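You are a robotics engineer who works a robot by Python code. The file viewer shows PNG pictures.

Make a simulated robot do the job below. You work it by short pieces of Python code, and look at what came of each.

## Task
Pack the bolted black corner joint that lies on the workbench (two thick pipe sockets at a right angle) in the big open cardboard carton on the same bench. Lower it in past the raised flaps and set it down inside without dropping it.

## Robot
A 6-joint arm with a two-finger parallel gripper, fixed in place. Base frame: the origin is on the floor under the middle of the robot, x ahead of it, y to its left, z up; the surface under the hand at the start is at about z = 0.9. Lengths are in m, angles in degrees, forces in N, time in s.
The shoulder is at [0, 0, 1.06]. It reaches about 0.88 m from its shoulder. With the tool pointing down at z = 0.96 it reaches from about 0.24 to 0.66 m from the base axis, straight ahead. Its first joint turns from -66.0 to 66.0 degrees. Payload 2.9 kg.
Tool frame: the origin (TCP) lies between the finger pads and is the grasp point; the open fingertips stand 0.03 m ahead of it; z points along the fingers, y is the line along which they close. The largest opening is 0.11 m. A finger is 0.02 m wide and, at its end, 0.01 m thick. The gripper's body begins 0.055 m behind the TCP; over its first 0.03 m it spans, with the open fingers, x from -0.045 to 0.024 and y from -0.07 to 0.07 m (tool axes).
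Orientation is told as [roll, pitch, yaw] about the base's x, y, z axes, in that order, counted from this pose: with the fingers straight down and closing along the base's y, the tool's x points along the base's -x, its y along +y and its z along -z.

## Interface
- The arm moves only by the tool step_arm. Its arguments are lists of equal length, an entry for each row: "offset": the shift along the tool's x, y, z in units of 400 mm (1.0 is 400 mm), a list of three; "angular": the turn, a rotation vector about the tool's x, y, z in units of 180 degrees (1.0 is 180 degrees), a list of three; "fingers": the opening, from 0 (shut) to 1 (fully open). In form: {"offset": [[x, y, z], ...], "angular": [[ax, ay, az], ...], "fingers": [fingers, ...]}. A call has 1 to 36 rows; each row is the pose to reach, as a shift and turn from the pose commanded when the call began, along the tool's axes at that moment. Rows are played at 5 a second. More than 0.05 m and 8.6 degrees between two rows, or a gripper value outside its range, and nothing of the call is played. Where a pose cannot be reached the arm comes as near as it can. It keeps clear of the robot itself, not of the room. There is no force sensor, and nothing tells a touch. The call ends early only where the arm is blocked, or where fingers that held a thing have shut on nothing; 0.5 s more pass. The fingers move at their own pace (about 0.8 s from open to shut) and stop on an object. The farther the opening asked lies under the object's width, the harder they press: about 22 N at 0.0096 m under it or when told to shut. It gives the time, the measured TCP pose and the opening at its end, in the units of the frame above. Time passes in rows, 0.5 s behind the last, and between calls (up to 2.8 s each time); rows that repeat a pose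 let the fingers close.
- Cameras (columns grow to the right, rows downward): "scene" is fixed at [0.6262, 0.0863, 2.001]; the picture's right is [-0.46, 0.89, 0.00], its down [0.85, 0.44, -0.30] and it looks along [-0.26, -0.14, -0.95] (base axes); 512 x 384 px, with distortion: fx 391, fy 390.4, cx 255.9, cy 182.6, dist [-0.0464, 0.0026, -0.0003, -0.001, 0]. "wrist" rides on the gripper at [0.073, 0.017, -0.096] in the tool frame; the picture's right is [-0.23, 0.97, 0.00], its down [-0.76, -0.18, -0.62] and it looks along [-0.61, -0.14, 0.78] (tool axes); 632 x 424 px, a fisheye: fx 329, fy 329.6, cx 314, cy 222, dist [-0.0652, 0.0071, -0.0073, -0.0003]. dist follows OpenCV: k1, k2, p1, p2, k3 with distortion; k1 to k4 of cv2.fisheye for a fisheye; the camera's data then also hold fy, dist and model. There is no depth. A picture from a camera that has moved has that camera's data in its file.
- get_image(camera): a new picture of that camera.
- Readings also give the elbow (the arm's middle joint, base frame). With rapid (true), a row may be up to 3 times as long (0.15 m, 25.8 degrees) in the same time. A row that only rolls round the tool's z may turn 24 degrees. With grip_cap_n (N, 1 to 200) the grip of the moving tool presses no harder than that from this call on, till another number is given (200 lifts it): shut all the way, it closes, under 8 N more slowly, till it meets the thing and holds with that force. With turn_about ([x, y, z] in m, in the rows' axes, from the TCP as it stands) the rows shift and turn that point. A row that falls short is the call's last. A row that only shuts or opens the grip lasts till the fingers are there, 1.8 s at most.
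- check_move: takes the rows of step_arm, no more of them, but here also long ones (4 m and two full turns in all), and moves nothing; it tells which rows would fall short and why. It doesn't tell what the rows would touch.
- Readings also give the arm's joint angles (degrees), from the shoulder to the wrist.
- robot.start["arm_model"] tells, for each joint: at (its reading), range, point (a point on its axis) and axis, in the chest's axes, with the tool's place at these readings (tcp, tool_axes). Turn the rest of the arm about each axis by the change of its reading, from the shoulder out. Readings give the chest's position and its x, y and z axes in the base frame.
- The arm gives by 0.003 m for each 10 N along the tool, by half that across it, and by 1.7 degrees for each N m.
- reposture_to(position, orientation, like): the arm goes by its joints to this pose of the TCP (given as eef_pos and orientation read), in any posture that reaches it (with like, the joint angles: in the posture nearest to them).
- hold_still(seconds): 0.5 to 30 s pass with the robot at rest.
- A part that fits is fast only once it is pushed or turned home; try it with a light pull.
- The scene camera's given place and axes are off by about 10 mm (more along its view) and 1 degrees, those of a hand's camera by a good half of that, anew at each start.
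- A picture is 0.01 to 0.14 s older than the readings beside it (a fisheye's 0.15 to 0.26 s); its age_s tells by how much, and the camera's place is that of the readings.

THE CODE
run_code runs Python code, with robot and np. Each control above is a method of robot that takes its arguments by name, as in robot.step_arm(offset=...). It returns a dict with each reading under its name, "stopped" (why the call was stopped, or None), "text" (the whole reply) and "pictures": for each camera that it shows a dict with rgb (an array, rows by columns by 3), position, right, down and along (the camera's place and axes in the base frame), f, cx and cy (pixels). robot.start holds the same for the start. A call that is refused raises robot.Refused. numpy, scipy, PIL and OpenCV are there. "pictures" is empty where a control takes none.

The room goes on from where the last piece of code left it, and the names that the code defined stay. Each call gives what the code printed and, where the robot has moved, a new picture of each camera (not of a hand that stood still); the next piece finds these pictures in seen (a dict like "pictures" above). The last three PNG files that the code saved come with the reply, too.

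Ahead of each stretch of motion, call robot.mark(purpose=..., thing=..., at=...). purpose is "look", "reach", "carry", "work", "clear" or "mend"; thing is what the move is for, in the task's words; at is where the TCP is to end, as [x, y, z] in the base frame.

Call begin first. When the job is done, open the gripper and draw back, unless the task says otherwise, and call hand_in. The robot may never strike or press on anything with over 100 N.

Request:
begin()

```text
The code runs in /workdir/runs/start0.
clock: 0.0
eef_pos: [0.387, 0.0361, 1.262]
orientation: [0.1, 0.0, 0.0]
gripper_width: 0.1099
joint angles: [-5.4, 7.5, 0.0, 80.0, 0.2, 92.5, 5.2]
elbow: [0.0757, 0.0081, 1.418]
chest position: [-0.0, -0.0005, 1.06]
chest axes: [[1.0, 0.0, 0.0], [0.0, 1.0, 0.0], [0.0, 0.0, 1.0]]
at 0 s; pictures: scene, wrist
```

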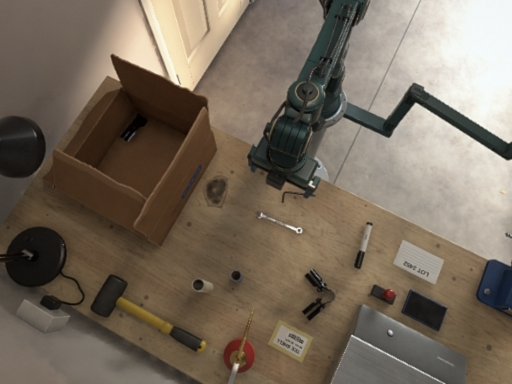

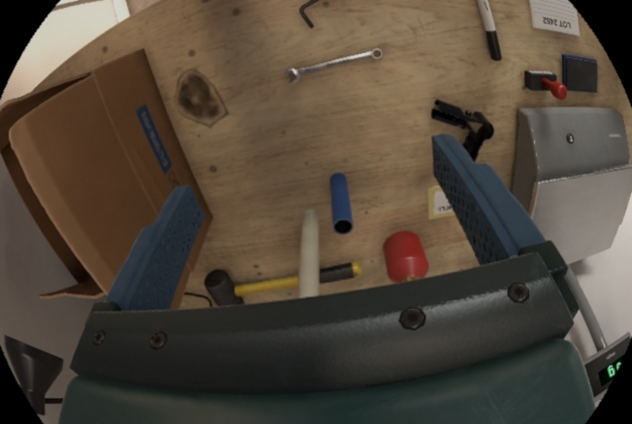

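```python
import cv2, json
from PIL import Image
S=robot.start
print({k:(v if k!='pictures' else None) for k,v in S.items()})
for c,p in S['pictures'].items():
    print(c,{k:v for k,v in p.items() if k!='rgb'})
def crop(img,x0,y0,x1,y1,s,name):
    im=Image.fromarray(img[y0:y1,x0:x1]).resize(((x1-x0)*s,(y1-y0)*s),Image.BICUBIC); im.save(name)
sc=S['pictures']['scene']; wr=S['pictures']['wrist']
crop(sc['rgb'],280,250,360,340,10,'a.png')
crop(sc['rgb'],30,40,240,260,5,'b.png')
crop(wr['rgb'],410,80,520,180,8,'c.png')
```

```text
{'stopped': None, 'text': 'clock: 0.0\neef_pos: [0.387, 0.0361, 1.262]\norientation: [0.1, 0.0, 0.0]\ngripper_width: 0.1099\njoint angles: [-5.4, 7.5, 0.0, 80.0, 0.2, 92.5, 5.2]\nelbow: [0.0757, 0.0081, 1.418]\nchest position: [-0.0, -0.0005, 1.06]\nchest axes: [[1.0, 0.0, 0.0], [0.0, 1.0, 0.0], [0.0, 0.0, 1.0]]', 'clock': 0.0, 'eef_pos': [0.387, 0.0361, 1.262], 'orientation': [0.1, 0.0, 0.0], 'gripper_width': 0.1099, 'joint angles': [-5.4, 7.5, 0.0, 80.0, 0.2, 92.5, 5.2], 'elbow': [0.0757, 0.0081, 1.418], 'chest position': [-0.0, -0.0005, 1.06], 'chest axes': [[1.0, 0.0, 0.0], [0.0, 1.0, 0.0], [0.0, 0.0, 1.0]], 'pictures': None, 'arm_model': {'at': [-5.41, 7.47, 0.0, 79.98, 0.18, 92.54, 5.22], 'range': [[-64.0, 64.0], [-84.0, 118.0], [0.0, 0.0], [2.0, 147.0], [-84.0, 84.0], [-115.0, 115.0], [-172.0, 172.0]], 'point': [[0.0, 0.0, -0.119], [0.0, 0.0, 0.0], [0.0143, 0.0014, 0.1092], [0.0763, 0.0072, 0.3603], [0.3258, 0.0308, 0.4006], [0.3861, 0.0363, 0.4033], [0.3861, 0.0364, 0.3373]], 'axis': [[0.0, 0.0, -1.0], [-0.0942, 0.9956, 0.0], [0.0, 0.0, 0.0], [-0.0942, 0.9956, 0.0], [0.0443, 0.0042, -0.999], [-0.091, 0.9958, 0.0001], [0.0001, 0.0002, -1.0]], 'slides': [False, False, False, False, False, False, False], 'tcp': [0.3861, 0.0364, 0.2023], 'tool_axes':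 [[-1.0, 0.0, -0.0001], [0.0, 1.0, 0.0002], [0.0001, 0.0002, -1.0]]}}
scene {'position': array([0.6262, 0.0863, 2.001 ]), 'right': array([-0.4603,  0.8878,  0.    ]), 'down': array([ 0.8478,  0.4395, -0.2967]), 'along': array([-0.2634, -0.1366, -0.955 ]), 'f': 391.0, 'cx': 255.9, 'cy': 182.6, 'fy': 390.4, 'dist': array([-0.0464,  0.0026, -0.0003, -0.001 ,  0.    ]), 'model': 'radial', 'age_s': 0.11}
wrist {'position': array([0.3135, 0.0526, 1.3587]), 'right': array([ 0.2263,  0.974 , -0.0011]), 'down': array([ 0.7611, -0.1761,  0.6243]), 'along': array([ 0.6078, -0.1421, -0.7812]), 'f': 329.0, 'cx': 314.0, 'cy': 222.0, 'fy': 329.6, 'dist': array([-0.0652,  0.0071, -0.0073, -0.0003]), 'model': 'fisheye', 'age_s': 0.191}
at 0 s; pictures: a.png, b.png, c.png
```

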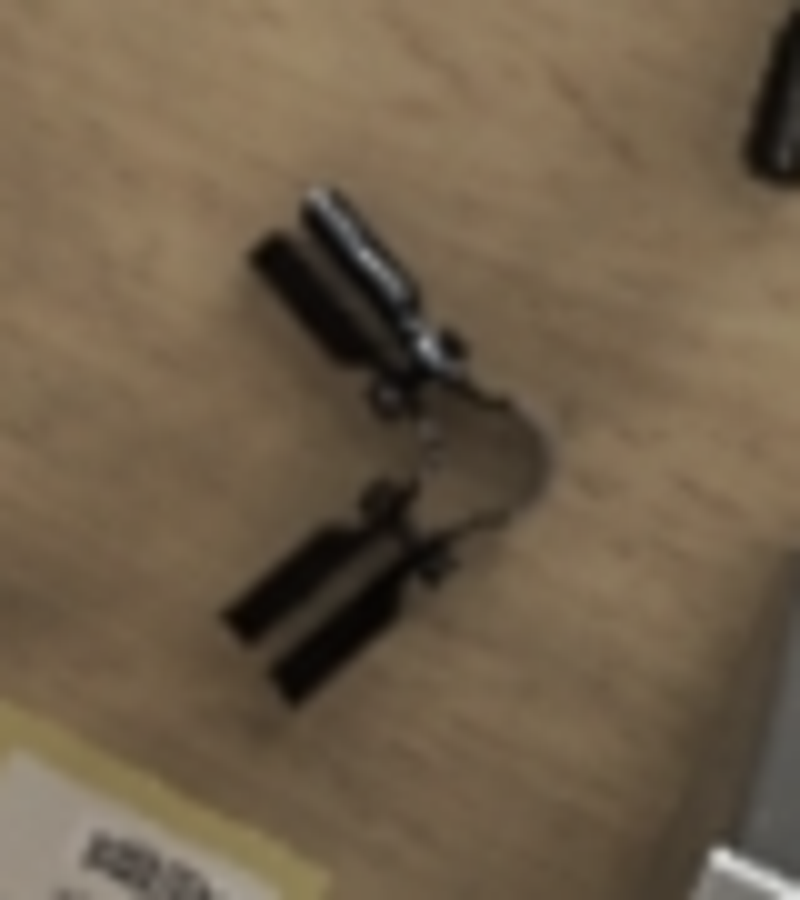

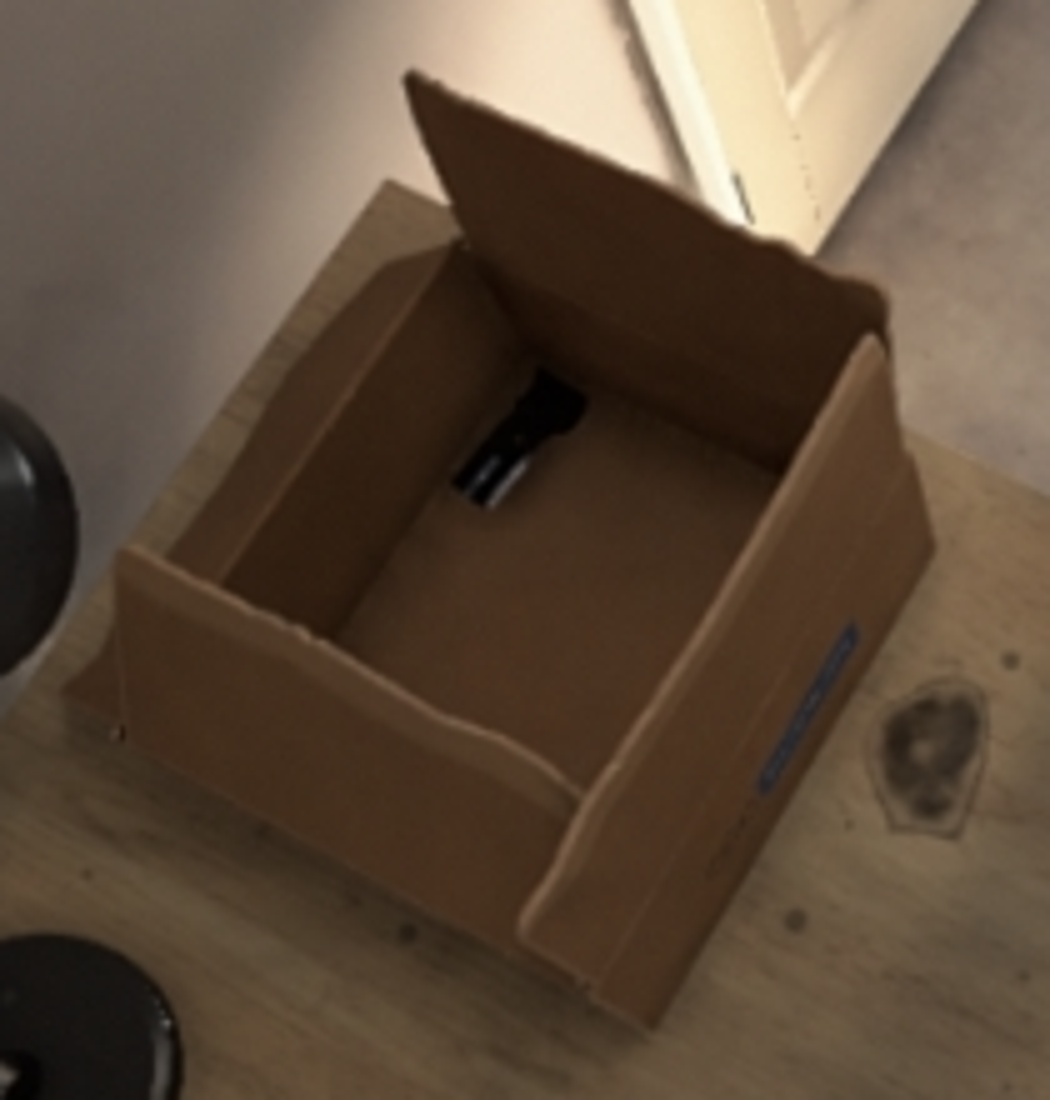

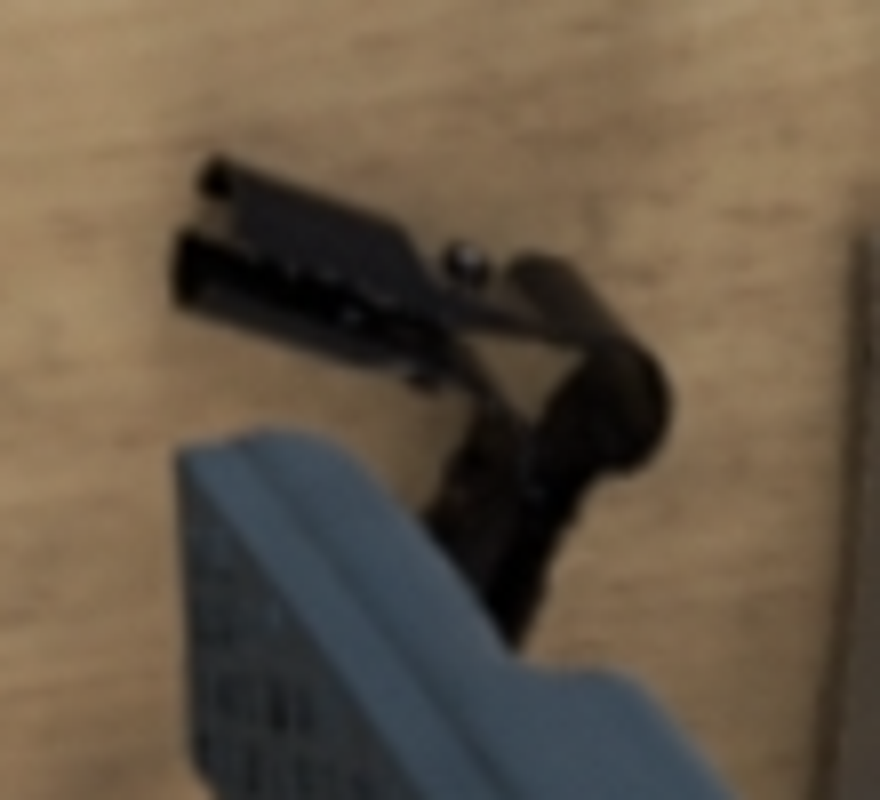

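```python
def K(p): return np.array([[p['f'],0,p['cx']],[0,p['fy'],p['cy']],[0,0,1.]])
def Rm(p): return np.stack([p['right'],p['down'],p['along']],1)
def ray(p,u,v):
    pt=np.array([[[u,v]]],float)
    if p['model']=='fisheye': n=cv2.fisheye.undistortPoints(pt,K(p),np.array(p['dist']))[0,0]
    else: n=cv2.undistortPoints(pt,K(p),np.array(p['dist']))[0,0]
    d=Rm(p)@np.array([n[0],n[1],1]); return np.array(p['position']),d/np.linalg.norm(d)
def onz(p,u,v,z):
    o,d=ray(p,u,v); return o+d*(z-o[2])/d[2]
def proj(p,X):
    X=np.atleast_2d(X).astype(float); c=(X-p['position'])@Rm(p)
    if p['model']=='fisheye': return cv2.fisheye.projectPoints(c.reshape(-1,1,3),np.zeros(3),np.zeros(3),K(p),np.array(p['dist']))[0][:,0]
    return cv2.projectPoints(c.reshape(-1,1,3),np.zeros(3),np.zeros(3),K(p),np.array(p['dist']))[0][:,0]
def tri(obs):
    A=np.zeros((3,3));b=np.zeros(3);rs=[ray(*o) for o in obs]
    for o,d in rs:
        M=np.eye(3)-np.outer(d,d);A+=M;b+=M@o
    X=np.linalg.solve(A,b)
    return X,[float(np.linalg.norm(np.cross(X-o,d))) for o,d in rs]
np.set_printoptions(precision=4,suppress=True)
crop(wr['rgb'],0,20,260,330,4,'a.png')
crop(wr['rgb'],260,0,632,200,3,'b.png')
crop(sc['rgb'],180,170,460,384,4,'c.png')
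```

```text
at 0 s; pictures: a.png, b.png, c.png
```

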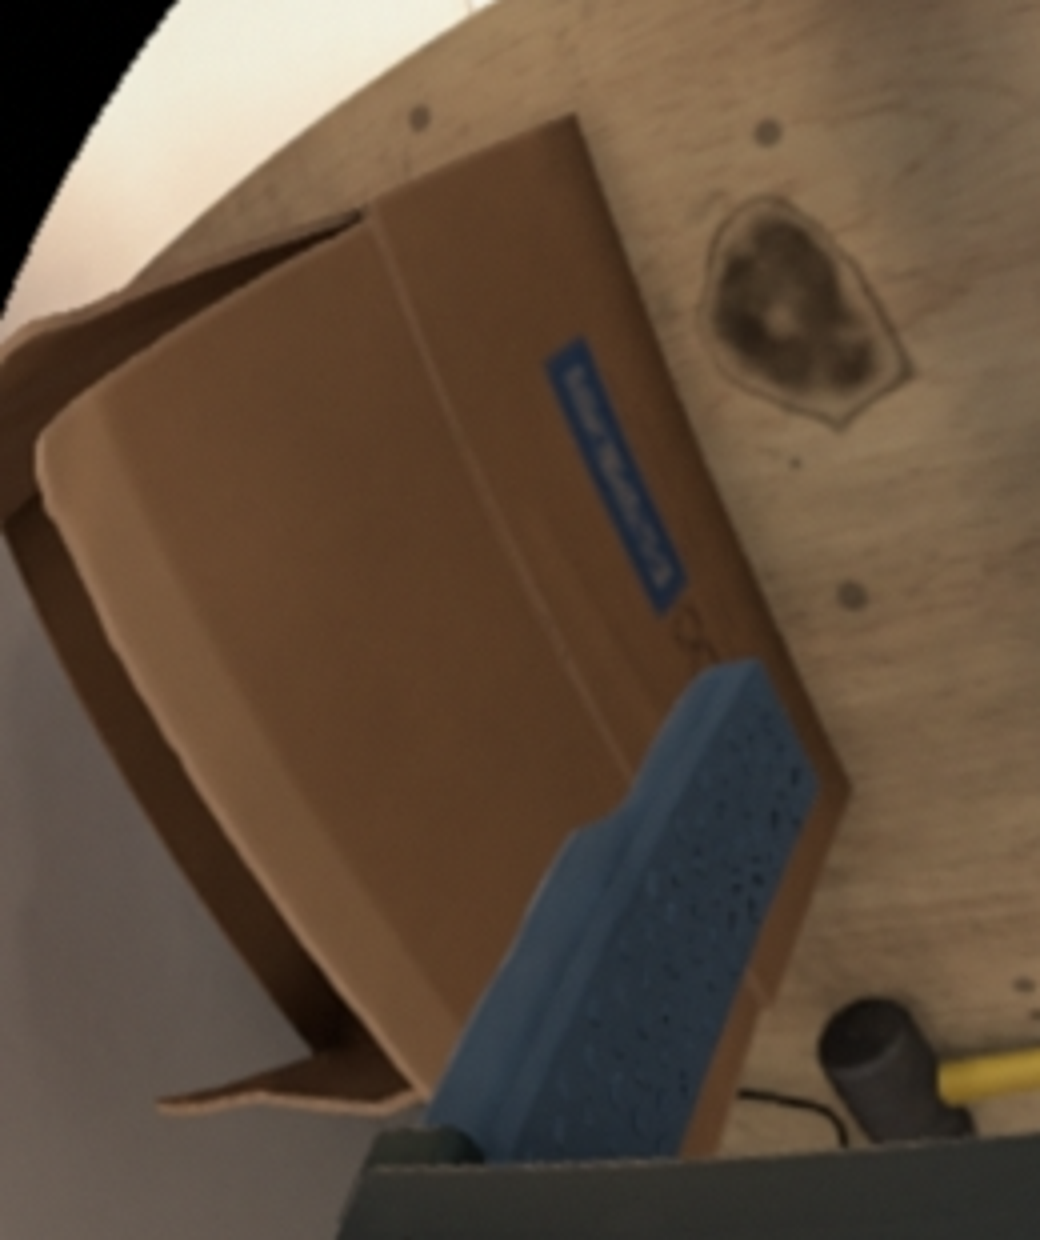

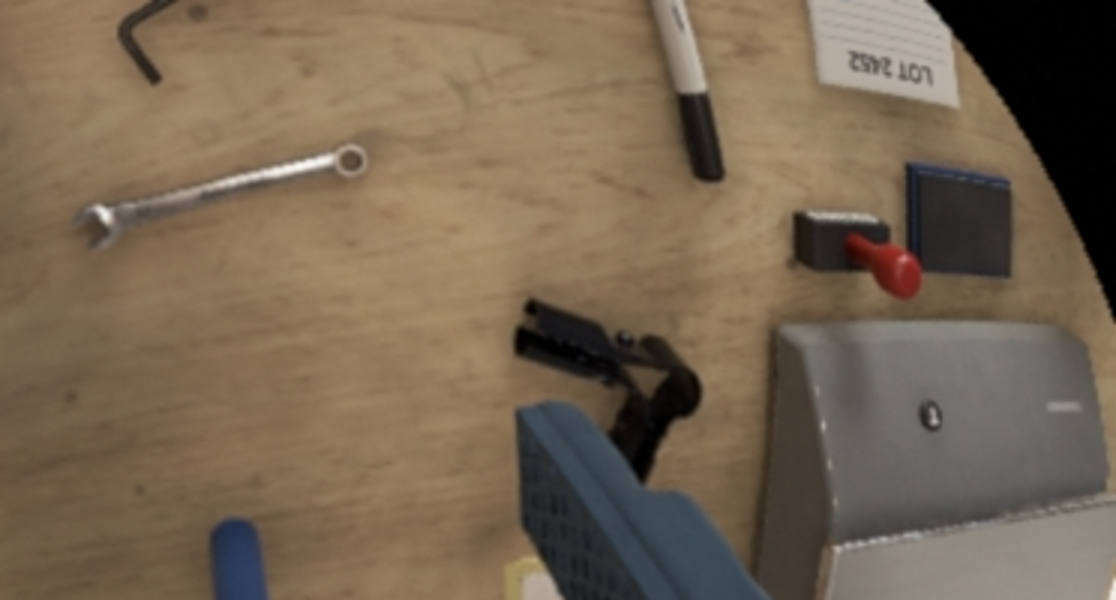

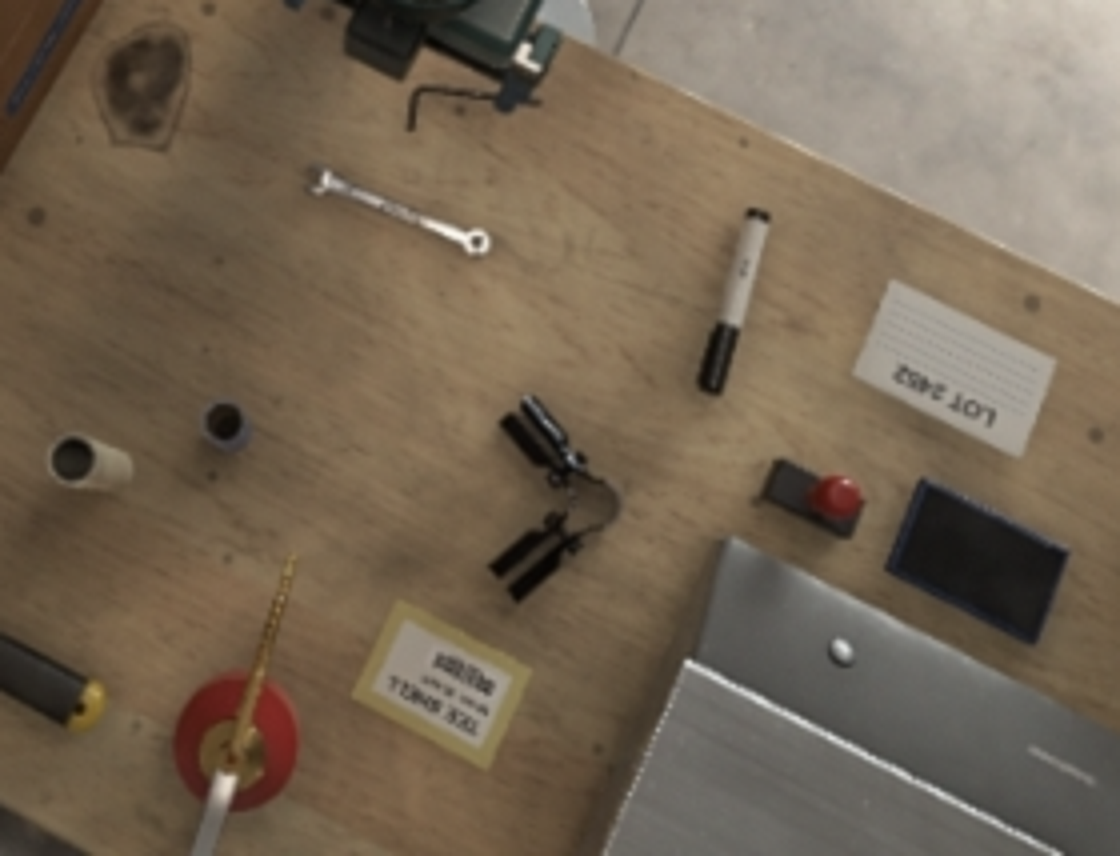

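```python
def px(x0,y0,s): return lambda X,Y:(x0+X/s-.5,y0+Y/s-.5)
sJ=px(280,250,10); sB=px(30,40,5); wJ=px(410,80,8); wB=px(0,20,4); wT=px(260,0,3); sT=px(180,170,4)
pairs={
'ring':(sT(476,242),wT(351,161)),
'allen':(sT(411,128),wT(156,81)),
'knot1':(sB(1010,660),wB(767,132)),
'knot2':(sB(796,919),wB(851,596)),
'knot3':(sB(849,824),wB(796,463)),
'stainc':(sB(960,838),wB(913,374)),
'lot1':(sT(853,374),wT(820,83)),
'lot2':(sT(1022,458),wT(959,107)),
'card':(sT(399,600),wT(507,563)),
'lock':(sT(841,651),wT(931,415)),
'box bottom near':(sB(936,546),wB(576,114)),
'box bottom far':(sB(655,1031),wB(852,790)),
'box fold near':(sB(912,455),wB(372,208)),
'box fold far':(sB(592,992),wB(768,1010)),
'flap near top':(sB(872,335),wB(42,440)),
'label1':(sB(852,624),wB(546,362)),
'farflap tip':(sB(125,548),wB(160,1105)),
'sockA end1':(sJ(315,190),wJ(215,165)),
'sockA end2':(sJ(262,245),wJ(180,270)),
'bolt':(sJ(452,343),wJ(466,263)),
}
for k,(a,b) in pairs.items():
    X,e=tri([(sc,*a),(wr,*b)]); print(k,X,np.round(e[0]*2,4),'| z.9',onz(sc,*a,.9)[:2],onz(wr,*b,.9)[:2])
```

```text
ring [0.3956 0.1091 0.9289] 0.0167 | z.9 [0.3923 0.1016] [0.3984 0.1214]
allen [0.3423 0.0333 0.9181] 0.018 | z.9 [0.3384 0.0233] [0.3425 0.0419]
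knot1 [ 0.3238 -0.1492  0.8773] 0.0165 | z.9 [ 0.3252 -0.1516] [ 0.3272 -0.1323]
knot2 [ 0.5222 -0.1791  0.8959] 0.0158 | z.9 [ 0.5194 -0.1856] [ 0.5224 -0.1691]
knot3 [ 0.4591 -0.1813  0.8908] 0.0162 | z.9 [ 0.4567 -0.1865] [ 0.459  -0.1688]
stainc [ 0.4367 -0.1184  0.8971] 0.0157 | z.9 [ 0.4343 -0.1253] [ 0.438  -0.1095]
lot1 [0.361  0.37   0.9352] 0.0078 | z.9 [0.3556 0.3768] [0.3618 0.3998]
lot2 [0.3604 0.4941 0.9303] 0.0057 | z.9 [0.3556 0.504 ] [0.3614 0.5279]
card [0.6322 0.1679 0.9137] 0.0162 | z.9 [0.6346 0.1611] [0.64   0.1796]
lock [0.5328 0.4163 0.9841] 0.0121 | z.9 [0.5297 0.4386] [0.5782 0.505 ]
box bottom near [ 0.2791 -0.2284  0.871 ] 0.0167 | z.9 [ 0.2815 -0.2263] [ 0.2867 -0.2051]
box bottom far [ 0.6146 -0.2164  0.9013] 0.0148 | z.9 [ 0.6117 -0.2239] [ 0.617  -0.2095]
box fold near [ 0.2811 -0.2288  1.0147] 0.0105 | z.9 [ 0.2355 -0.2689] [ 0.2761 -0.3171]
box fold far [ 0.6142 -0.217   1.0389] 0.012 | z.9 [ 0.6094 -0.2672] [ 0.7464 -0.3247]
flap near top [ 0.2887 -0.2272  1.1742] 0.0027 | z.9 [ 0.1749 -0.3319] [ 0.255  -0.6402]
label1 [ 0.3674 -0.2246  0.9589] 0.0105 | z.9 [ 0.3487 -0.2465] [ 0.3789 -0.2598]
farflap tip [ 0.5382 -0.5041  1.1366] 0.006 | z.9 [ 0.5111 -0.6686] [ 0.7799 -1.0879]
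sockA end1 [0.4745 0.184  0.9319] 0.0167 | z.9 [0.4738 0.1792] [0.4831 0.2023]
sockA end2 [0.4945 0.1771 0.9291] 0.0149 | z.9 [0.494  0.1725] [0.504  0.1931]
bolt [0.4953 0.2313 0.9405] 0.0142 | z.9 [0.494  0.2303] [0.5096 0.2558]
at 0 s; pictures: none, as the robot has not moved
```

```python
crop(sc['rgb'],230,0,400,210,5,'a.png')
for k,a in dict(Aend=(288,222),Aneck=(385,335),Aend1=(325,187),Aend2=(250,262),Bend=(258,662),Bend1=(220,617),Bend2=(295,708),Bneck=(365,568),Bn1=(325,527),Bn2=(402,612),ringout=(556,462),inner=(420,450),boltB1=(378,495),boltB2=(438,568),boltA1=(385,400),boltA2=(452,343)).items():
    print(k,onz(sc,*sJ(*a),.92))
for k,a in dict(p1=(548,370),p2=(585,405),p3=(455,485),p4=(490,508),floorcorner=(535,350),fl2=(340,635),fl3=(775,470)).items():
    print(k,onz(sc,*sB(*a),.91))
for k,a in dict(fold1=(465,245),fold2=(120,735),fold3=(592,992),fold4=(912,455)).items():
    print(k,onz(sc,*sB(*a),1.03))
for k,a in dict(n1=(410,72),n2=(650,180),n3=(770,242),n4=(885,295),s1=(872,335),s2=(690,670),s3=(585,800),s4=(522,925),f1=(125,548),f2=(300,632),f3=(500,737),f4=(580,795)).items():
    print(k,onz(sc,*sB(*a),1.14),onz(sc,*sB(*a),1.175))
```

```text
Aend [0.4876 0.1746 0.92  ]
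Aneck [0.5028 0.2107 0.92  ]
Aend1 [0.4746 0.1796 0.92  ]
Aend2 [0.502 0.17  0.92 ]
Bend [0.5945 0.2165 0.92  ]
Bend1 [0.5888 0.2026 0.92  ]
Bend2 [0.6005 0.2302 0.92  ]
Bneck [0.56   0.2315 0.92  ]
Bn1 [0.5553 0.2176 0.92  ]
Bn2 [0.5657 0.245  0.92  ]
ringout [0.512  0.2655 0.92  ]
inner [0.5257 0.2317 0.92  ]
boltB1 [0.5414 0.2267 0.92  ]
boltB2 [0.5511 0.2488 0.92  ]
boltA1 [0.5182 0.2179 0.92  ]
boltA2 [0.4964 0.2277 0.92  ]
p1 [ 0.2924 -0.4955  0.91  ]
p2 [ 0.3022 -0.462   0.91  ]
p3 [ 0.3844 -0.5041  0.91  ]
p4 [ 0.3874 -0.4766  0.91  ]
floorcorner [ 0.2844 -0.5103  0.91  ]
fl2 [ 0.4979 -0.5118  0.91  ]
fl3 [ 0.2861 -0.335   0.91  ]
fold1 [ 0.2841 -0.5166  1.03  ]
fold2 [ 0.6122 -0.5186  1.03  ]
fold3 [ 0.6114 -0.2255  1.03  ]
fold4 [ 0.2816 -0.227   1.03  ]
n1 [ 0.25   -0.5313  1.14  ] [ 0.2653 -0.5062  1.175 ]
n2 [ 0.2483 -0.3849  1.14  ] [ 0.2637 -0.3657  1.175 ]
n3 [ 0.2514 -0.3122  1.14  ] [ 0.2666 -0.296   1.175 ]
n4 [ 0.251 -0.246  1.14 ] [ 0.2663 -0.2325  1.175 ]
s1 [ 0.2733 -0.2407  1.14  ] [ 0.2876 -0.2274  1.175 ]
s2 [ 0.4637 -0.2297  1.14  ] [ 0.4703 -0.2168  1.175 ]
s3 [ 0.5396 -0.2398  1.14  ] [ 0.5431 -0.2266  1.175 ]
s4 [ 0.602  -0.2342  1.14  ] [ 0.603  -0.2211  1.175 ]
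f1 [ 0.5362 -0.504   1.14  ] [ 0.5398 -0.48    1.175 ]
f2 [ 0.5325 -0.4036  1.14  ] [ 0.5363 -0.3837  1.175 ]
f3 [ 0.5322 -0.2909  1.14  ] [ 0.536  -0.2756  1.175 ]
f4 [ 0.5386 -0.2431  1.14  ] [ 0.5422 -0.2297  1.175 ]
at 0 s; pictures: a.png
```

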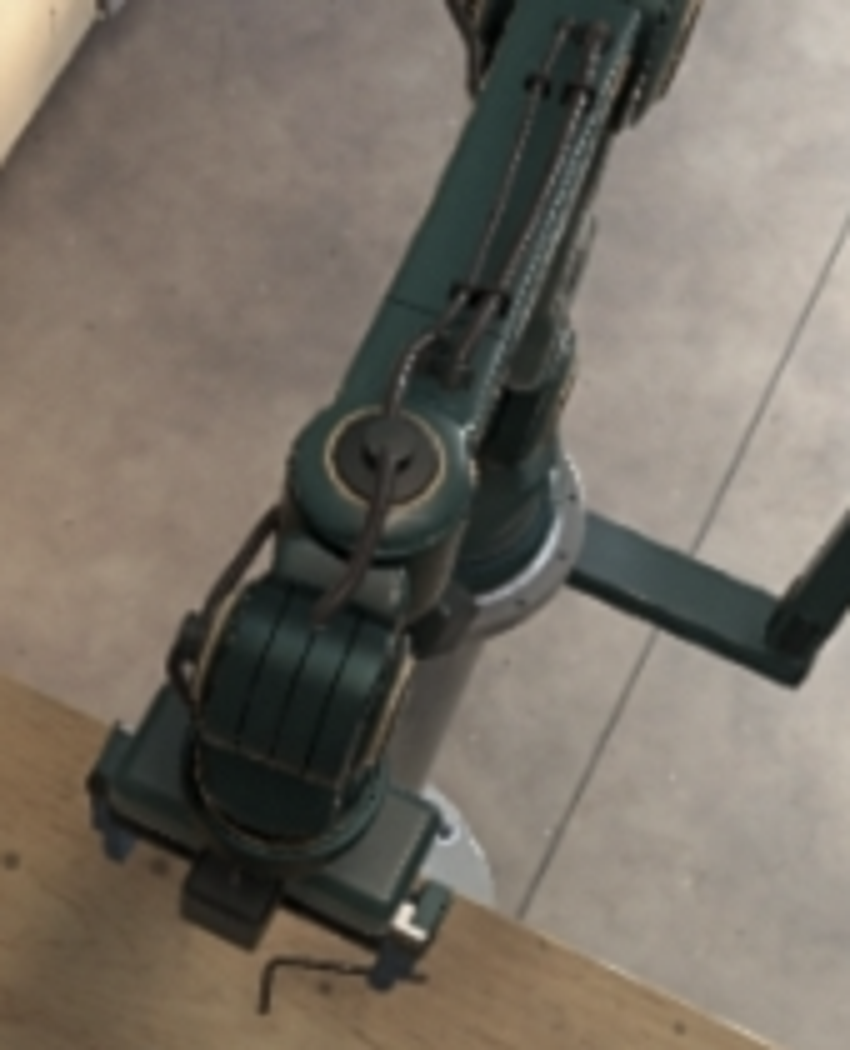

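```python
from scipy.spatial.transform import Rotation as Ro, Slerp
R0=np.diag([-1.,1,-1])
def Rt(rpy): return Ro.from_euler('xyz',rpy,degrees=True).as_matrix()@R0
P=np.array(S['eef_pos']);R=Rt(S['orientation'])
for t in ([0,.06,.03],[0,-.06,.03]):
    X=P+R@np.array(t); u=proj(sc,X)[0]; print('scene crop',(u-[230,0]+.5)*5)
for t in ([.01,.055,.03],[-.01,.055,.03],[.01,-.055,.03],[-.01,-.055,.03]):
    X=P+R@np.array(t); print('wrist',proj(wr,X)[0])
for t in ([0.3258, 0.0308, 1.4606],[0.3258, 0.0308, 1.50],[0.3861, 0.0363, 1.4633],[0.0763, 0.0072, 1.4203]):
    u=proj(sc,np.array(t))[0]; print('scene crop',(u-[230,0]+.5)*5)
sA=px(230,0,5)
print(np.linalg.norm(onz(sc,*sA(290,470),1.495)-onz(sc,*sA(472,480),1.495)))
print(np.linalg.norm(onz(sc,*sA(388,297),1.47)-onz(sc,*sA(520,340),1.47)))
for a in [(88,780),(448,895),(185,915),(255,950),(110,800),(385,935),(440,805)]:
    print(a,onz(sc,*sA(*a),1.34))
print(wB(757,660),wB(820,780),wJ(178,450))
```

```text
scene crop [423.457  988.1396]
scene crop [161.6257 860.2247]
wrist [433.1787 135.9995]
wrist [434.9415 174.3018]
wrist [198.2187 183.5742]
wrist [213.9106 216.0002]
scene crop [419.6756 532.1136]
scene crop [438.5548 466.6872]
scene crop [353.1829 695.0318]
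scene crop [628.3315  23.7709]
0.053309964622870375
0.043929044292286126
(88, 780) [ 0.4056 -0.046   1.34  ]
(448, 895) [0.3854 0.0881 1.34  ]
(185, 915) [0.4351 0.0083 1.34  ]
(255, 950) [0.4353 0.0361 1.34  ]
(110, 800) [ 0.4088 -0.0354  1.34  ]
(385, 935) [0.4092 0.0744 1.34  ]
(440, 805) [0.3556 0.0712 1.34  ]
(188.75, 184.5) (204.5, 214.5) (431.75, 135.75)
at 0 s; pictures: none, as the robot has not moved
```

```python
from scipy.optimize import least_squares
def corr(p,d):
    q=dict(p); Rc=Rm(p); Rn=Rc@Ro.from_rotvec(d[3:6]).as_matrix()
    q['position']=np.array(p['position'])+Rc@d[:3]; q['right'],q['down'],q['along']=Rn.T; return q
views={'s0':sc,'w0':wr}
tracks={k:[('s0',a),('w0',b)] for k,(a,b) in pairs.items() if not k.startswith('sock')}
flat={'knot1':0,'knot2':0,'knot3':0,'stainc':0,'lot1':0,'lot2':0,'card':0,'ring':.005,'allen':.003,'box bottom near':0,'box bottom far':0}
known=[('s0',P+R@np.array([0,.06,.03]),sA(388,980),1.5),('s0',P+R@np.array([0,-.06,.03]),sA(120,850),1.5),
('s0',np.array([0.3243, 0.0306, 1.50]),sA(386,457),3),
('w0',P+R@np.array([.01,.055,.03]),(431.75,135.75),2),('w0',P+R@np.array([.01,-.055,.03]),(188.75,184.5),2),('w0',P+R@np.array([-.01,-.055,.03]),(204.5,214.5),2),('w0',P+R@np.array([-.01,.055,.03]),wJ(190,762),2)]
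def ba(verbose=True):
    names=list(tracks)
    X0=np.concatenate([tri([(views[v],*a) for v,a in tracks[k]])[0] for k in names])
    def cams(x): return {v:corr(p,x[:6] if v[0]=='s' else x[6:12]) for v,p in views.items()}
    def f(x):
        C=cams(x); r=[x[:3]/[.007,.007,.012],x[3:6]/np.radians(.7),x[6:9]/[.004,.004,.006],x[9:12]/np.radians(.4),[(x[12]-.9)/.01]]
        for i,k in enumerate(names):
            X=x[13+3*i:16+3*i]
            for v,a in tracks[k]: r.append((proj(C[v],X)[0]-a)/(.6 if v[0]=='s' else .9))
            if k in flat: r.append([(X[2]-x[12]-flat[k])/.001])
        for v,X,a,s in known: r.append((proj(C[v],X)[0]-a)/s)
        return np.concatenate(r)
    o=least_squares(f,np.r_[np.zeros(12),.9,X0],loss='soft_l1',f_scale=2,x_scale=.01)
    x=o.x; C=cams(x); cov=np.linalg.inv(o.jac.T@o.jac)
    print('scene',x[:3],np.degrees(x[3:6]),'wrist',x[6:9],np.degrees(x[9:12]),'table',x[12],'+-',cov[12,12]**.5,'cost',o.cost)
    pts={k:x[13+3*i:16+3*i] for i,k in enumerate(names)}
    if verbose:
        for k in names: print(k,pts[k],[np.round(proj(C[v],pts[k])[0]-a,1).tolist() for v,a in tracks[k]])
        for v,X,a,s in known: print(v,proj(C[v],X)[0]-a)
    return x,C,pts
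x,C,pts=ba()
for k,a in dict(Aend=(288,222),Aneck=(385,335),Bend=(258,662),Bneck=(365,568),ringout=(556,462),boltB1=(378,495),boltB2=(438,568)).items():
    print(k,onz(C['s0'],*sJ(*a),x[12]+.022))
```

```text
scene [ 0.0095 -0.0053  0.0053] [-0.8653  0.3807  0.03  ] wrist [ 0.003  -0.      0.0041] [ 0.2791 -0.0444 -0.2684] table 0.9031113064002169 +- 0.005713531777416482 cost 9.402283343680125
ring [0.3966 0.1211 0.9081] [[0.0, 0.1], [-0.1, -0.0]]
allen [0.3428 0.0436 0.9061] [[-0.0, -0.1], [0.1, 0.1]]
knot1 [ 0.3287 -0.1288  0.903 ] [[0.2, -0.1], [-0.0, 0.3]]
knot2 [ 0.5209 -0.1638  0.9031] [[-0.0, -0.1], [0.1, 0.1]]
knot3 [ 0.4587 -0.1641  0.903 ] [[0.1, -0.1], [-0.0, 0.2]]
stainc [ 0.4373 -0.1048  0.9032] [[-0.4, -0.1], [0.4, -0.2]]
lot1 [0.36   0.3953 0.9033] [[-0.0, 0.3], [-0.2, -0.4]]
lot2 [0.3593 0.522  0.9031] [[-0.1, 0.1], [0.2, -0.2]]
card [0.6355 0.1798 0.9029] [[0.1, -0.2], [0.1, 0.4]]
lock [0.5369 0.436  0.9663] [[0.1, -0.0], [-0.2, 0.1]]
box bottom near [ 0.2876 -0.2016  0.9031] [[0.1, 0.5], [-0.6, -0.3]]
box bottom far [ 0.6128 -0.2023  0.9033] [[-0.2, 0.1], [0.2, -0.4]]
box fold near [ 0.2893 -0.2015  1.0399] [[-0.0, 0.5], [-0.5, -0.3]]
box fold far [ 0.6108 -0.202   1.0419] [[0.0, 0.0], [-0.0, 0.0]]
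flap near top [ 0.2946 -0.2027  1.1861] [[-0.0, 0.2], [-0.2, -0.1]]
label1 [ 0.3698 -0.2019  0.9787] [[-0.1, -0.4], [0.5, 0.2]]
farflap tip [ 0.535  -0.4789  1.1412] [[0.0, 0.1], [-0.3, -0.0]]
bolt [0.4985 0.2462 0.9217] [[-0.0, 0.0], [0.0, -0.0]]
s0 [ 0.138  -1.6045]
s0 [ 1.1533 -1.3761]
s0 [ 2.2978 -2.2679]
w0 [-1.0964 -0.5561]
w0 [ 1.1896 -0.7453]
w0 [1.6522 2.4209]
w0 [-0.6577  0.1223]
Aend [0.4901 0.193  0.9251]
Aneck [0.5051 0.2288 0.9251]
Bend [0.5961 0.2345 0.9251]
Bneck [0.5619 0.2494 0.9251]
ringout [0.5143 0.2833 0.9251]
boltB1 [0.5435 0.2446 0.9251]
boltB2 [0.5531 0.2666 0.9251]
at 0 s; pictures: none, as the robot has not moved
```

```python
cmdP=np.array([0.3865,0.0362,1.2622]); cmdR=Rt([0,0,0]); cmdF=1.0
def rows_from(Ps,Rs,Fs):
    off=[(cmdR.T@(p-cmdP)/.4).tolist() for p in Ps]
    ang=[(Ro.from_matrix(cmdR.T@r).as_rotvec()/np.pi).tolist() for r in Rs]
    return dict(offset=off,angular=ang,fingers=[float(f) for f in Fs])
def ease(n):
    t=np.arange(1,n+1)/n; return t*t*(3-2*t)
def line(p,rpy,f,n):
    s=ease(n); p=np.array(p,float); sl=Slerp([0,1],Ro.from_matrix([cmdR,Rt(rpy)]))
    return [cmdP+(p-cmdP)*a for a in s],[sl(min(a,1)).as_matrix() for a in s],[cmdF+(f-cmdF)*a for a in s]
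def play(T,**kw):
    global cmdP,cmdR,cmdF,last
    last=robot.step_arm(**rows_from(*T),**kw)
    cmdP,cmdR,cmdF=T[0][-1].copy(),T[1][-1].copy(),T[2][-1]
    print(last['text']); return last
print(robot.check_move(**rows_from(*line([.576,.243,.938],[0,0,-23.5],.62,16)))['text'])
T=line([.576,.243,1.02],[0,0,-23.5],.62,14)
robot.mark(purpose='reach',thing='bolted black corner joint',at=[.576,.243,.94])
r1=play(T)
```

```text
every row is in reach
clock: 3.5
eef_pos: [0.5763, 0.2423, 1.0198]
orientation: [-0.1, -0.3, -23.7]
gripper_width: 0.0671
joint angles: [-23.1, 53.4, 0.0, 48.2, 1.1, 78.2, 45.7]
elbow: [0.2883, 0.1228, 1.2533]
joints allow a turn about the tool's z of: [120.0, -220.0]
chest position: [-0.0, -0.0005, 1.06]
chest axes: [[1.0, 0.0, 0.0], [0.0, 1.0, 0.0], [0.0, 0.0, 1.0]]
at 3 s; pictures: scene, wrist
```

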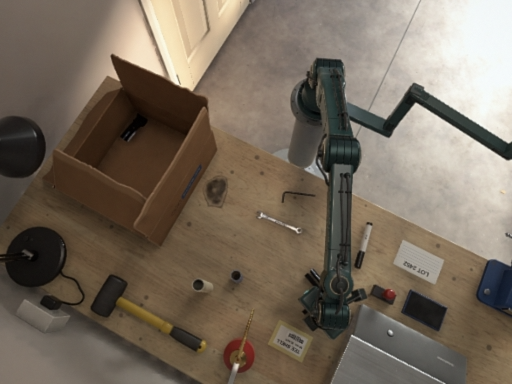

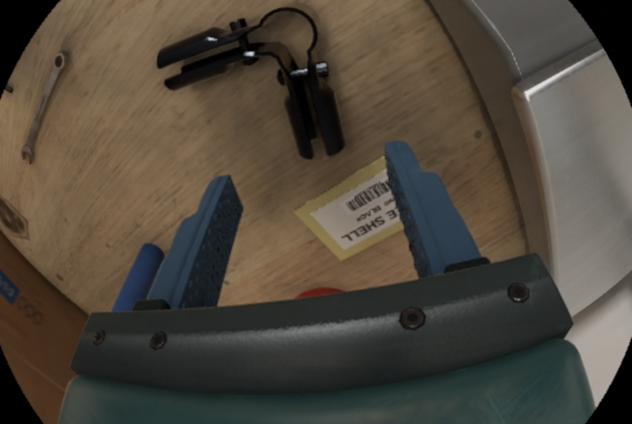

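```python
w1=seen['wrist']; s1=seen['scene']
def cropg(img,x0,y0,x1,y1,s,name,g=.6):
    a=(255*(img/255.)**g).astype(np.uint8); crop(a,x0,y0,x1,y1,s,name)
cropg(w1['rgb'],150,0,360,170,6,'a.png')
crop(w1['rgb'],0,30,520,280,3,'b.png')
cropg(s1['rgb'],280,240,390,350,9,'c.png',.8)
```

```text
at 3 s; pictures: a.png, b.png, c.png
```

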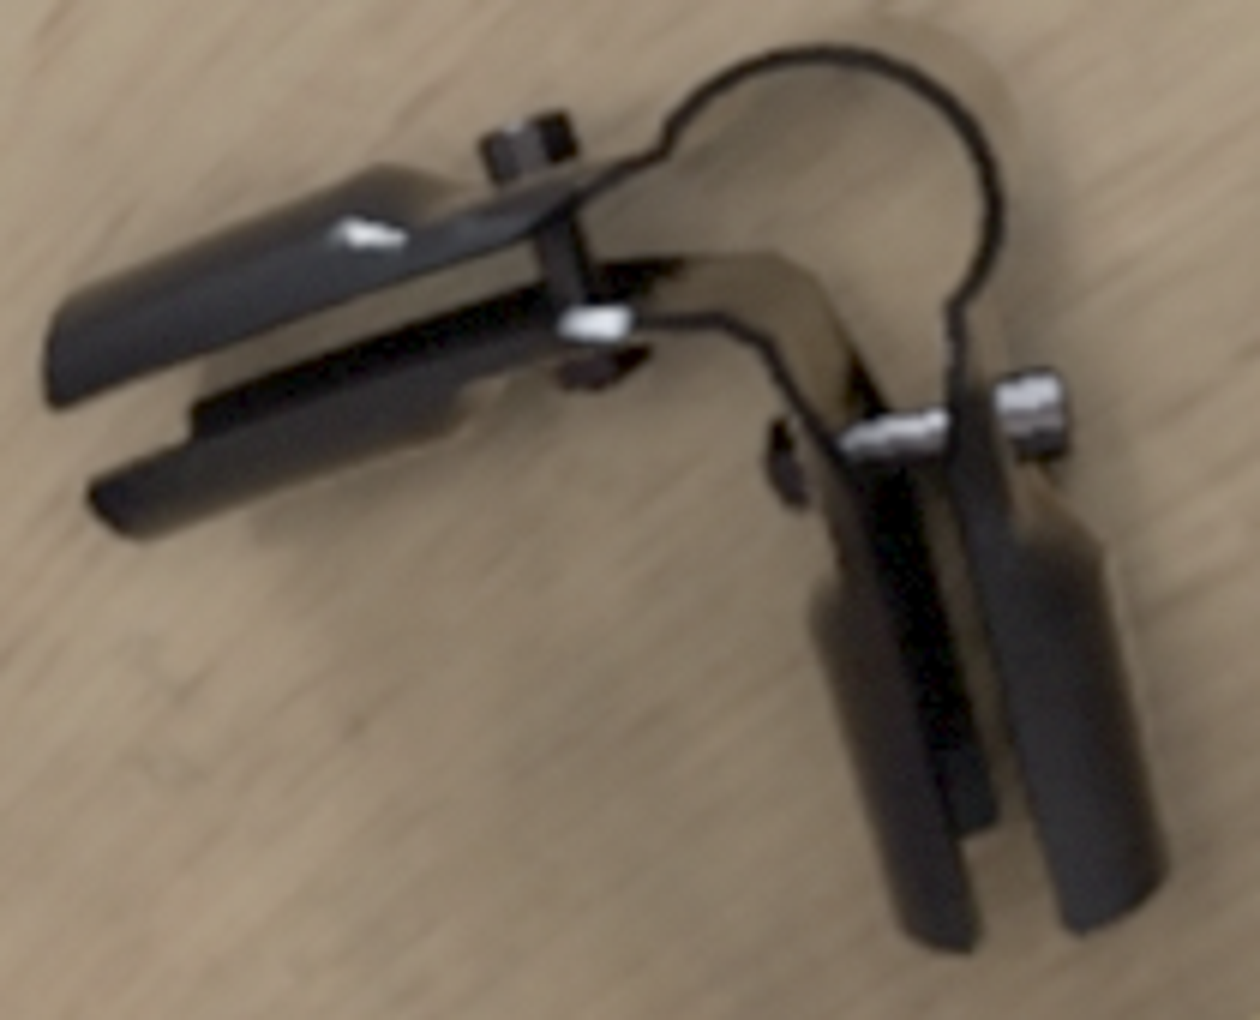

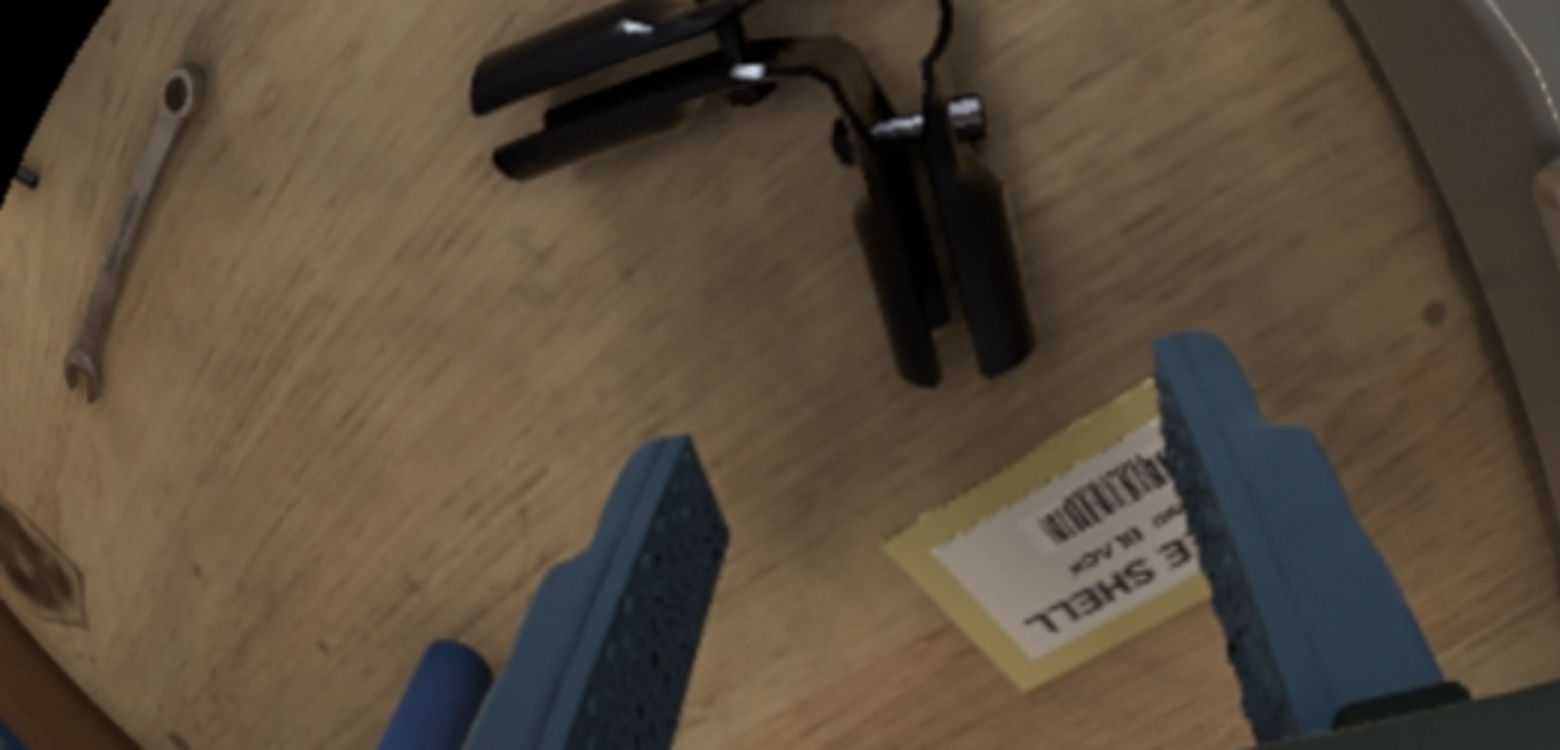

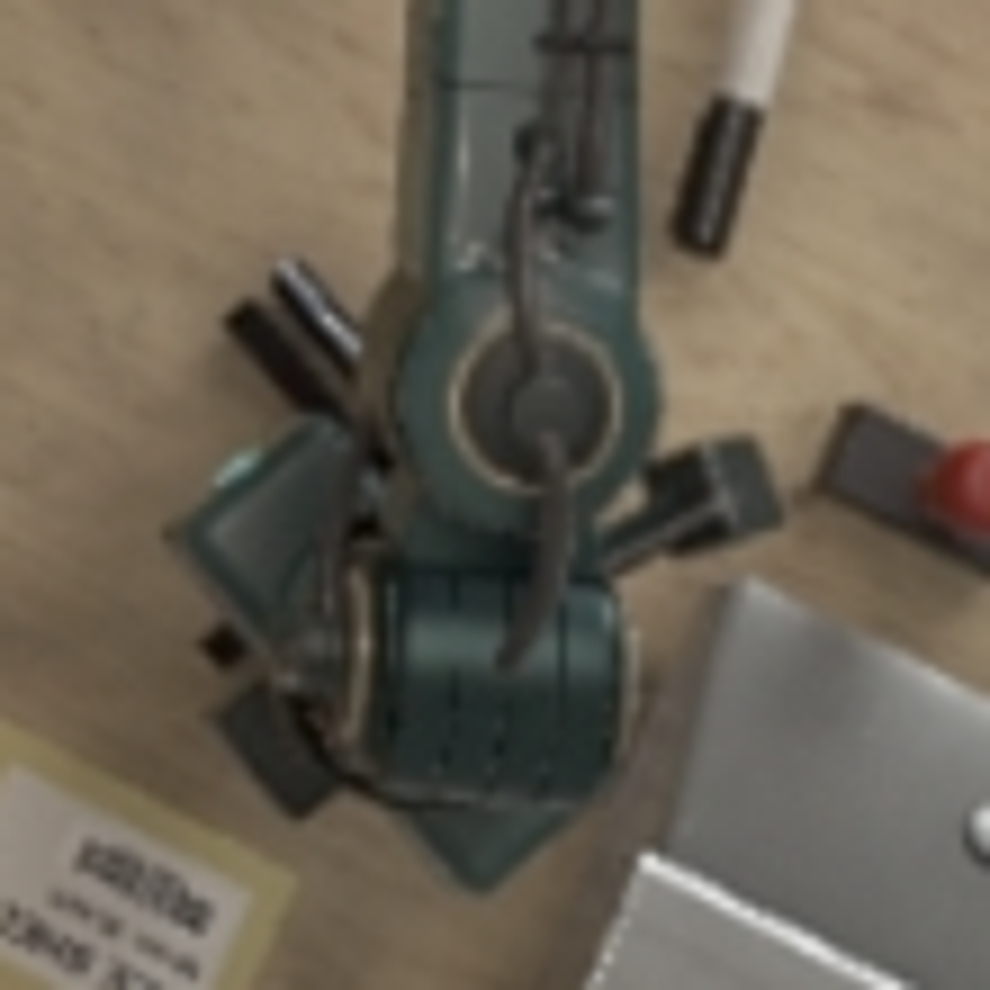

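```python
a1=px(150,0,6); b1=px(0,30,3)
views['w1']=w1
tracks['ring'].append(('w1',b1(177,94)))
tracks['card'].append(('w1',b1(882,545)))
tracks['stainc'].append(('w1',b1(86,626)))
tracks['card2']=[('s0',sT(352,694)),('w1',b1(1024,692))]; flat['card2']=0
tracks['knot4']=[('s0',sT(598,748)),('w1',b1(1435,313))]; flat['knot4']=0
tracks['bolt'].append(('w1',a1(528,148)))
tracks['boltB2']=[('s0',sJ(436,565)),('w1',a1(1032,412))]
tracks['boltB1']=[('s0',sJ(378,497)),('w1',a1(790,462))]
tracks['disp']=[('s0',sT(689,661)),('w0',wT(832,548)),('w1',(522,88))]
P1=np.array(r1['eef_pos']);R1=Rt(r1['orientation']);h=r1['gripper_width']/2
known+= [('w1',P1+R1@np.array([.01,h,.03]),b1(1156,340),2),('w1',P1+R1@np.array([.01,-h,.03]),b1(689,435),2),('w1',P1+R1@np.array([-.01,-h,.03]),b1(730,532),2)]
x,C,pts=ba()
zt=x[12]
for k,a,dz in [('Bend top L',(975,950),.034),('Bend top R',(1070,935),.034),('Bend bottom L',(998,825),.006),('B side L neck',(810,605),.02),('B side R neck',(1105,545),.02),('B side R end',(1168,860),.02),('B side L end',(895,900),.02),('top edge R',(950,470),.034),('top edge L',(860,520),.034),('boltmid',(895,440),.02),('Aend',(60,405),.034),('Aend2',(88,490),.034),('ring',(900,60),.04)]:
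    X=onz(C['w1'],*a1(*a),zt+dz); print(k,X,R1.T@(X-P1))
```

```text
scene [ 0.0102 -0.0042  0.0031] [-0.8165  0.2725 -0.1603] wrist [0.0031 0.0011 0.0049] [ 0.5071 -0.05   -0.4632] table 0.8996918802249835 +- 0.0015324052852869444 cost 50.356110501835026
ring [0.396  0.1213 0.9045] [[0.3, 0.1], [0.1, -0.3], [-0.0, 0.4]]
allen [0.3424 0.0427 0.9027] [[0.1, -0.1], [0.0, 0.1]]
knot1 [ 0.3287 -0.131   0.8996] [[0.2, -0.2], [0.0, 0.3]]
knot2 [ 0.5221 -0.1653  0.8997] [[-0.0, -0.1], [0.1, 0.1]]
knot3 [ 0.4596 -0.1659  0.8996] [[0.1, -0.1], [0.0, 0.2]]
stainc [ 0.4405 -0.1075  0.9001] [[-1.2, 0.5], [0.2, 1.6], [-1.2, -14.5]]
lot1 [0.3587 0.3962 0.8999] [[0.1, 0.4], [-0.4, -0.4]]
lot2 [0.3576 0.5233 0.8998] [[-0.0, 0.2], [-0.1, -0.3]]
card [0.6355 0.1802 0.8995] [[0.1, -0.5], [-0.0, 0.3], [0.2, 0.1]]
lock [0.5362 0.4373 0.9637] [[0.1, -0.0], [-0.1, 0.1]]
box bottom near [ 0.2876 -0.2044  0.8997] [[0.1, 0.4], [-0.4, -0.2]]
box bottom far [ 0.6146 -0.2037  0.8998] [[-0.2, 0.0], [0.2, -0.3]]
box fold near [ 0.2898 -0.2037  1.0384] [[-0.0, 0.4], [-0.4, -0.3]]
box fold far [ 0.6127 -0.203   1.0395] [[0.0, 0.0], [-0.0, -0.0]]
flap near top [ 0.2957 -0.2044  1.1859] [[-0.1, 0.2], [-0.3, -0.1]]
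label1 [ 0.3705 -0.204   0.9764] [[-0.1, -0.5], [0.6, 0.2]]
farflap tip [ 0.5378 -0.4812  1.14  ] [[0.0, 0.1], [-0.3, -0.0]]
bolt [0.4986 0.2468 0.9181] [[-0.0, 0.2], [-0.1, 0.0], [-0.1, -0.1]]
card2 [0.7041 0.18   0.8996] [[0.1, 0.2], [-0.2, 0.0]]
knot4 [0.6594 0.3384 0.8995] [[0.1, -0.2], [0.1, 0.2]]
boltB2 [0.5525 0.2676 0.9167] [[0.0, 0.1], [-0.1, -0.0]]
boltB1 [0.5423 0.2455 0.9175] [[-0.0, -0.5], [0.2, 0.1]]
disp [0.5868 0.3444 0.9969] [[-0.4, 0.0], [1.1, -1.9], [0.0, 0.3]]
s0 [ 0.3609 -1.6874]
s0 [ 1.6009 -1.555 ]
s0 [ 2.6526 -2.1848]
w0 [-0.6142 -1.8727]
w0 [ 0.6549 -2.4575]
w0 [1.0241 1.0493]
w0 [-0.211  -0.8772]
w1 [-2.5174  1.3105]
w1 [0.7005 0.7003]
w1 [1.8039 4.0106]
Bend top L [0.5918 0.2317 0.9337] [-0.018  -0.0034  0.0862]
Bend top R [0.596  0.2405 0.9337] [-0.0184  0.0064  0.0862]
Bend bottom L [0.5917 0.2346 0.9057] [-0.0166 -0.0007  0.1142]
B side L neck [0.5553 0.2379 0.9197] [ 0.018  -0.0123  0.1   ]
B side R neck [0.5678 0.2655 0.9197] [0.0177 0.018  0.1   ]
B side R end [0.6008 0.2505 0.9197] [-0.0186  0.0175  0.1002]
B side L end [0.5874 0.224  0.9197] [-0.0169 -0.0121  0.1002]
top edge R [0.5499 0.2601 0.9337] [0.0318 0.0058 0.0859]
top edge L [0.5488 0.2505 0.9337] [ 0.0289 -0.0034  0.086 ]
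boltmid [0.5464 0.2555 0.9197] [0.0332 0.0003 0.0999]
Aend [0.486  0.199  0.9337] [ 0.0658 -0.0758  0.0859]
Aend2 [0.4948 0.1948 0.9337] [ 0.056  -0.0761  0.0859]
ring [0.5153 0.2809 0.9397] [0.0718 0.0109 0.0797]
at 3 s; pictures: none, as the robot has not moved
```

```python
G=[.5725,.2466,.935]
robot.mark(purpose='reach',thing='bolted black corner joint',at=G)
T=line(G,[0,0,-23.7],.55,6)
T[0].append(T[0][-1]);T[1].append(T[1][-1]);T[2].append(0.)
r2=play(T)
```

```text
clock: 5.9
eef_pos: [0.5719, 0.2466, 0.9345]
orientation: [-0.1, -0.3, -23.6]
gripper_width: 0.0315
joint angles: [-23.4, 57.1, 0.0, 56.5, 0.5, 66.1, 46.6]
elbow: [0.2986, 0.1294, 1.2355]
joints allow a turn about the tool's z of: [120.0, -220.0]
chest position: [-0.0, -0.0005, 1.06]
chest axes: [[1.0, 0.0, 0.0], [0.0, 1.0, 0.0], [0.0, 0.0, 1.0]]
at 6 s; pictures: scene, wrist
```

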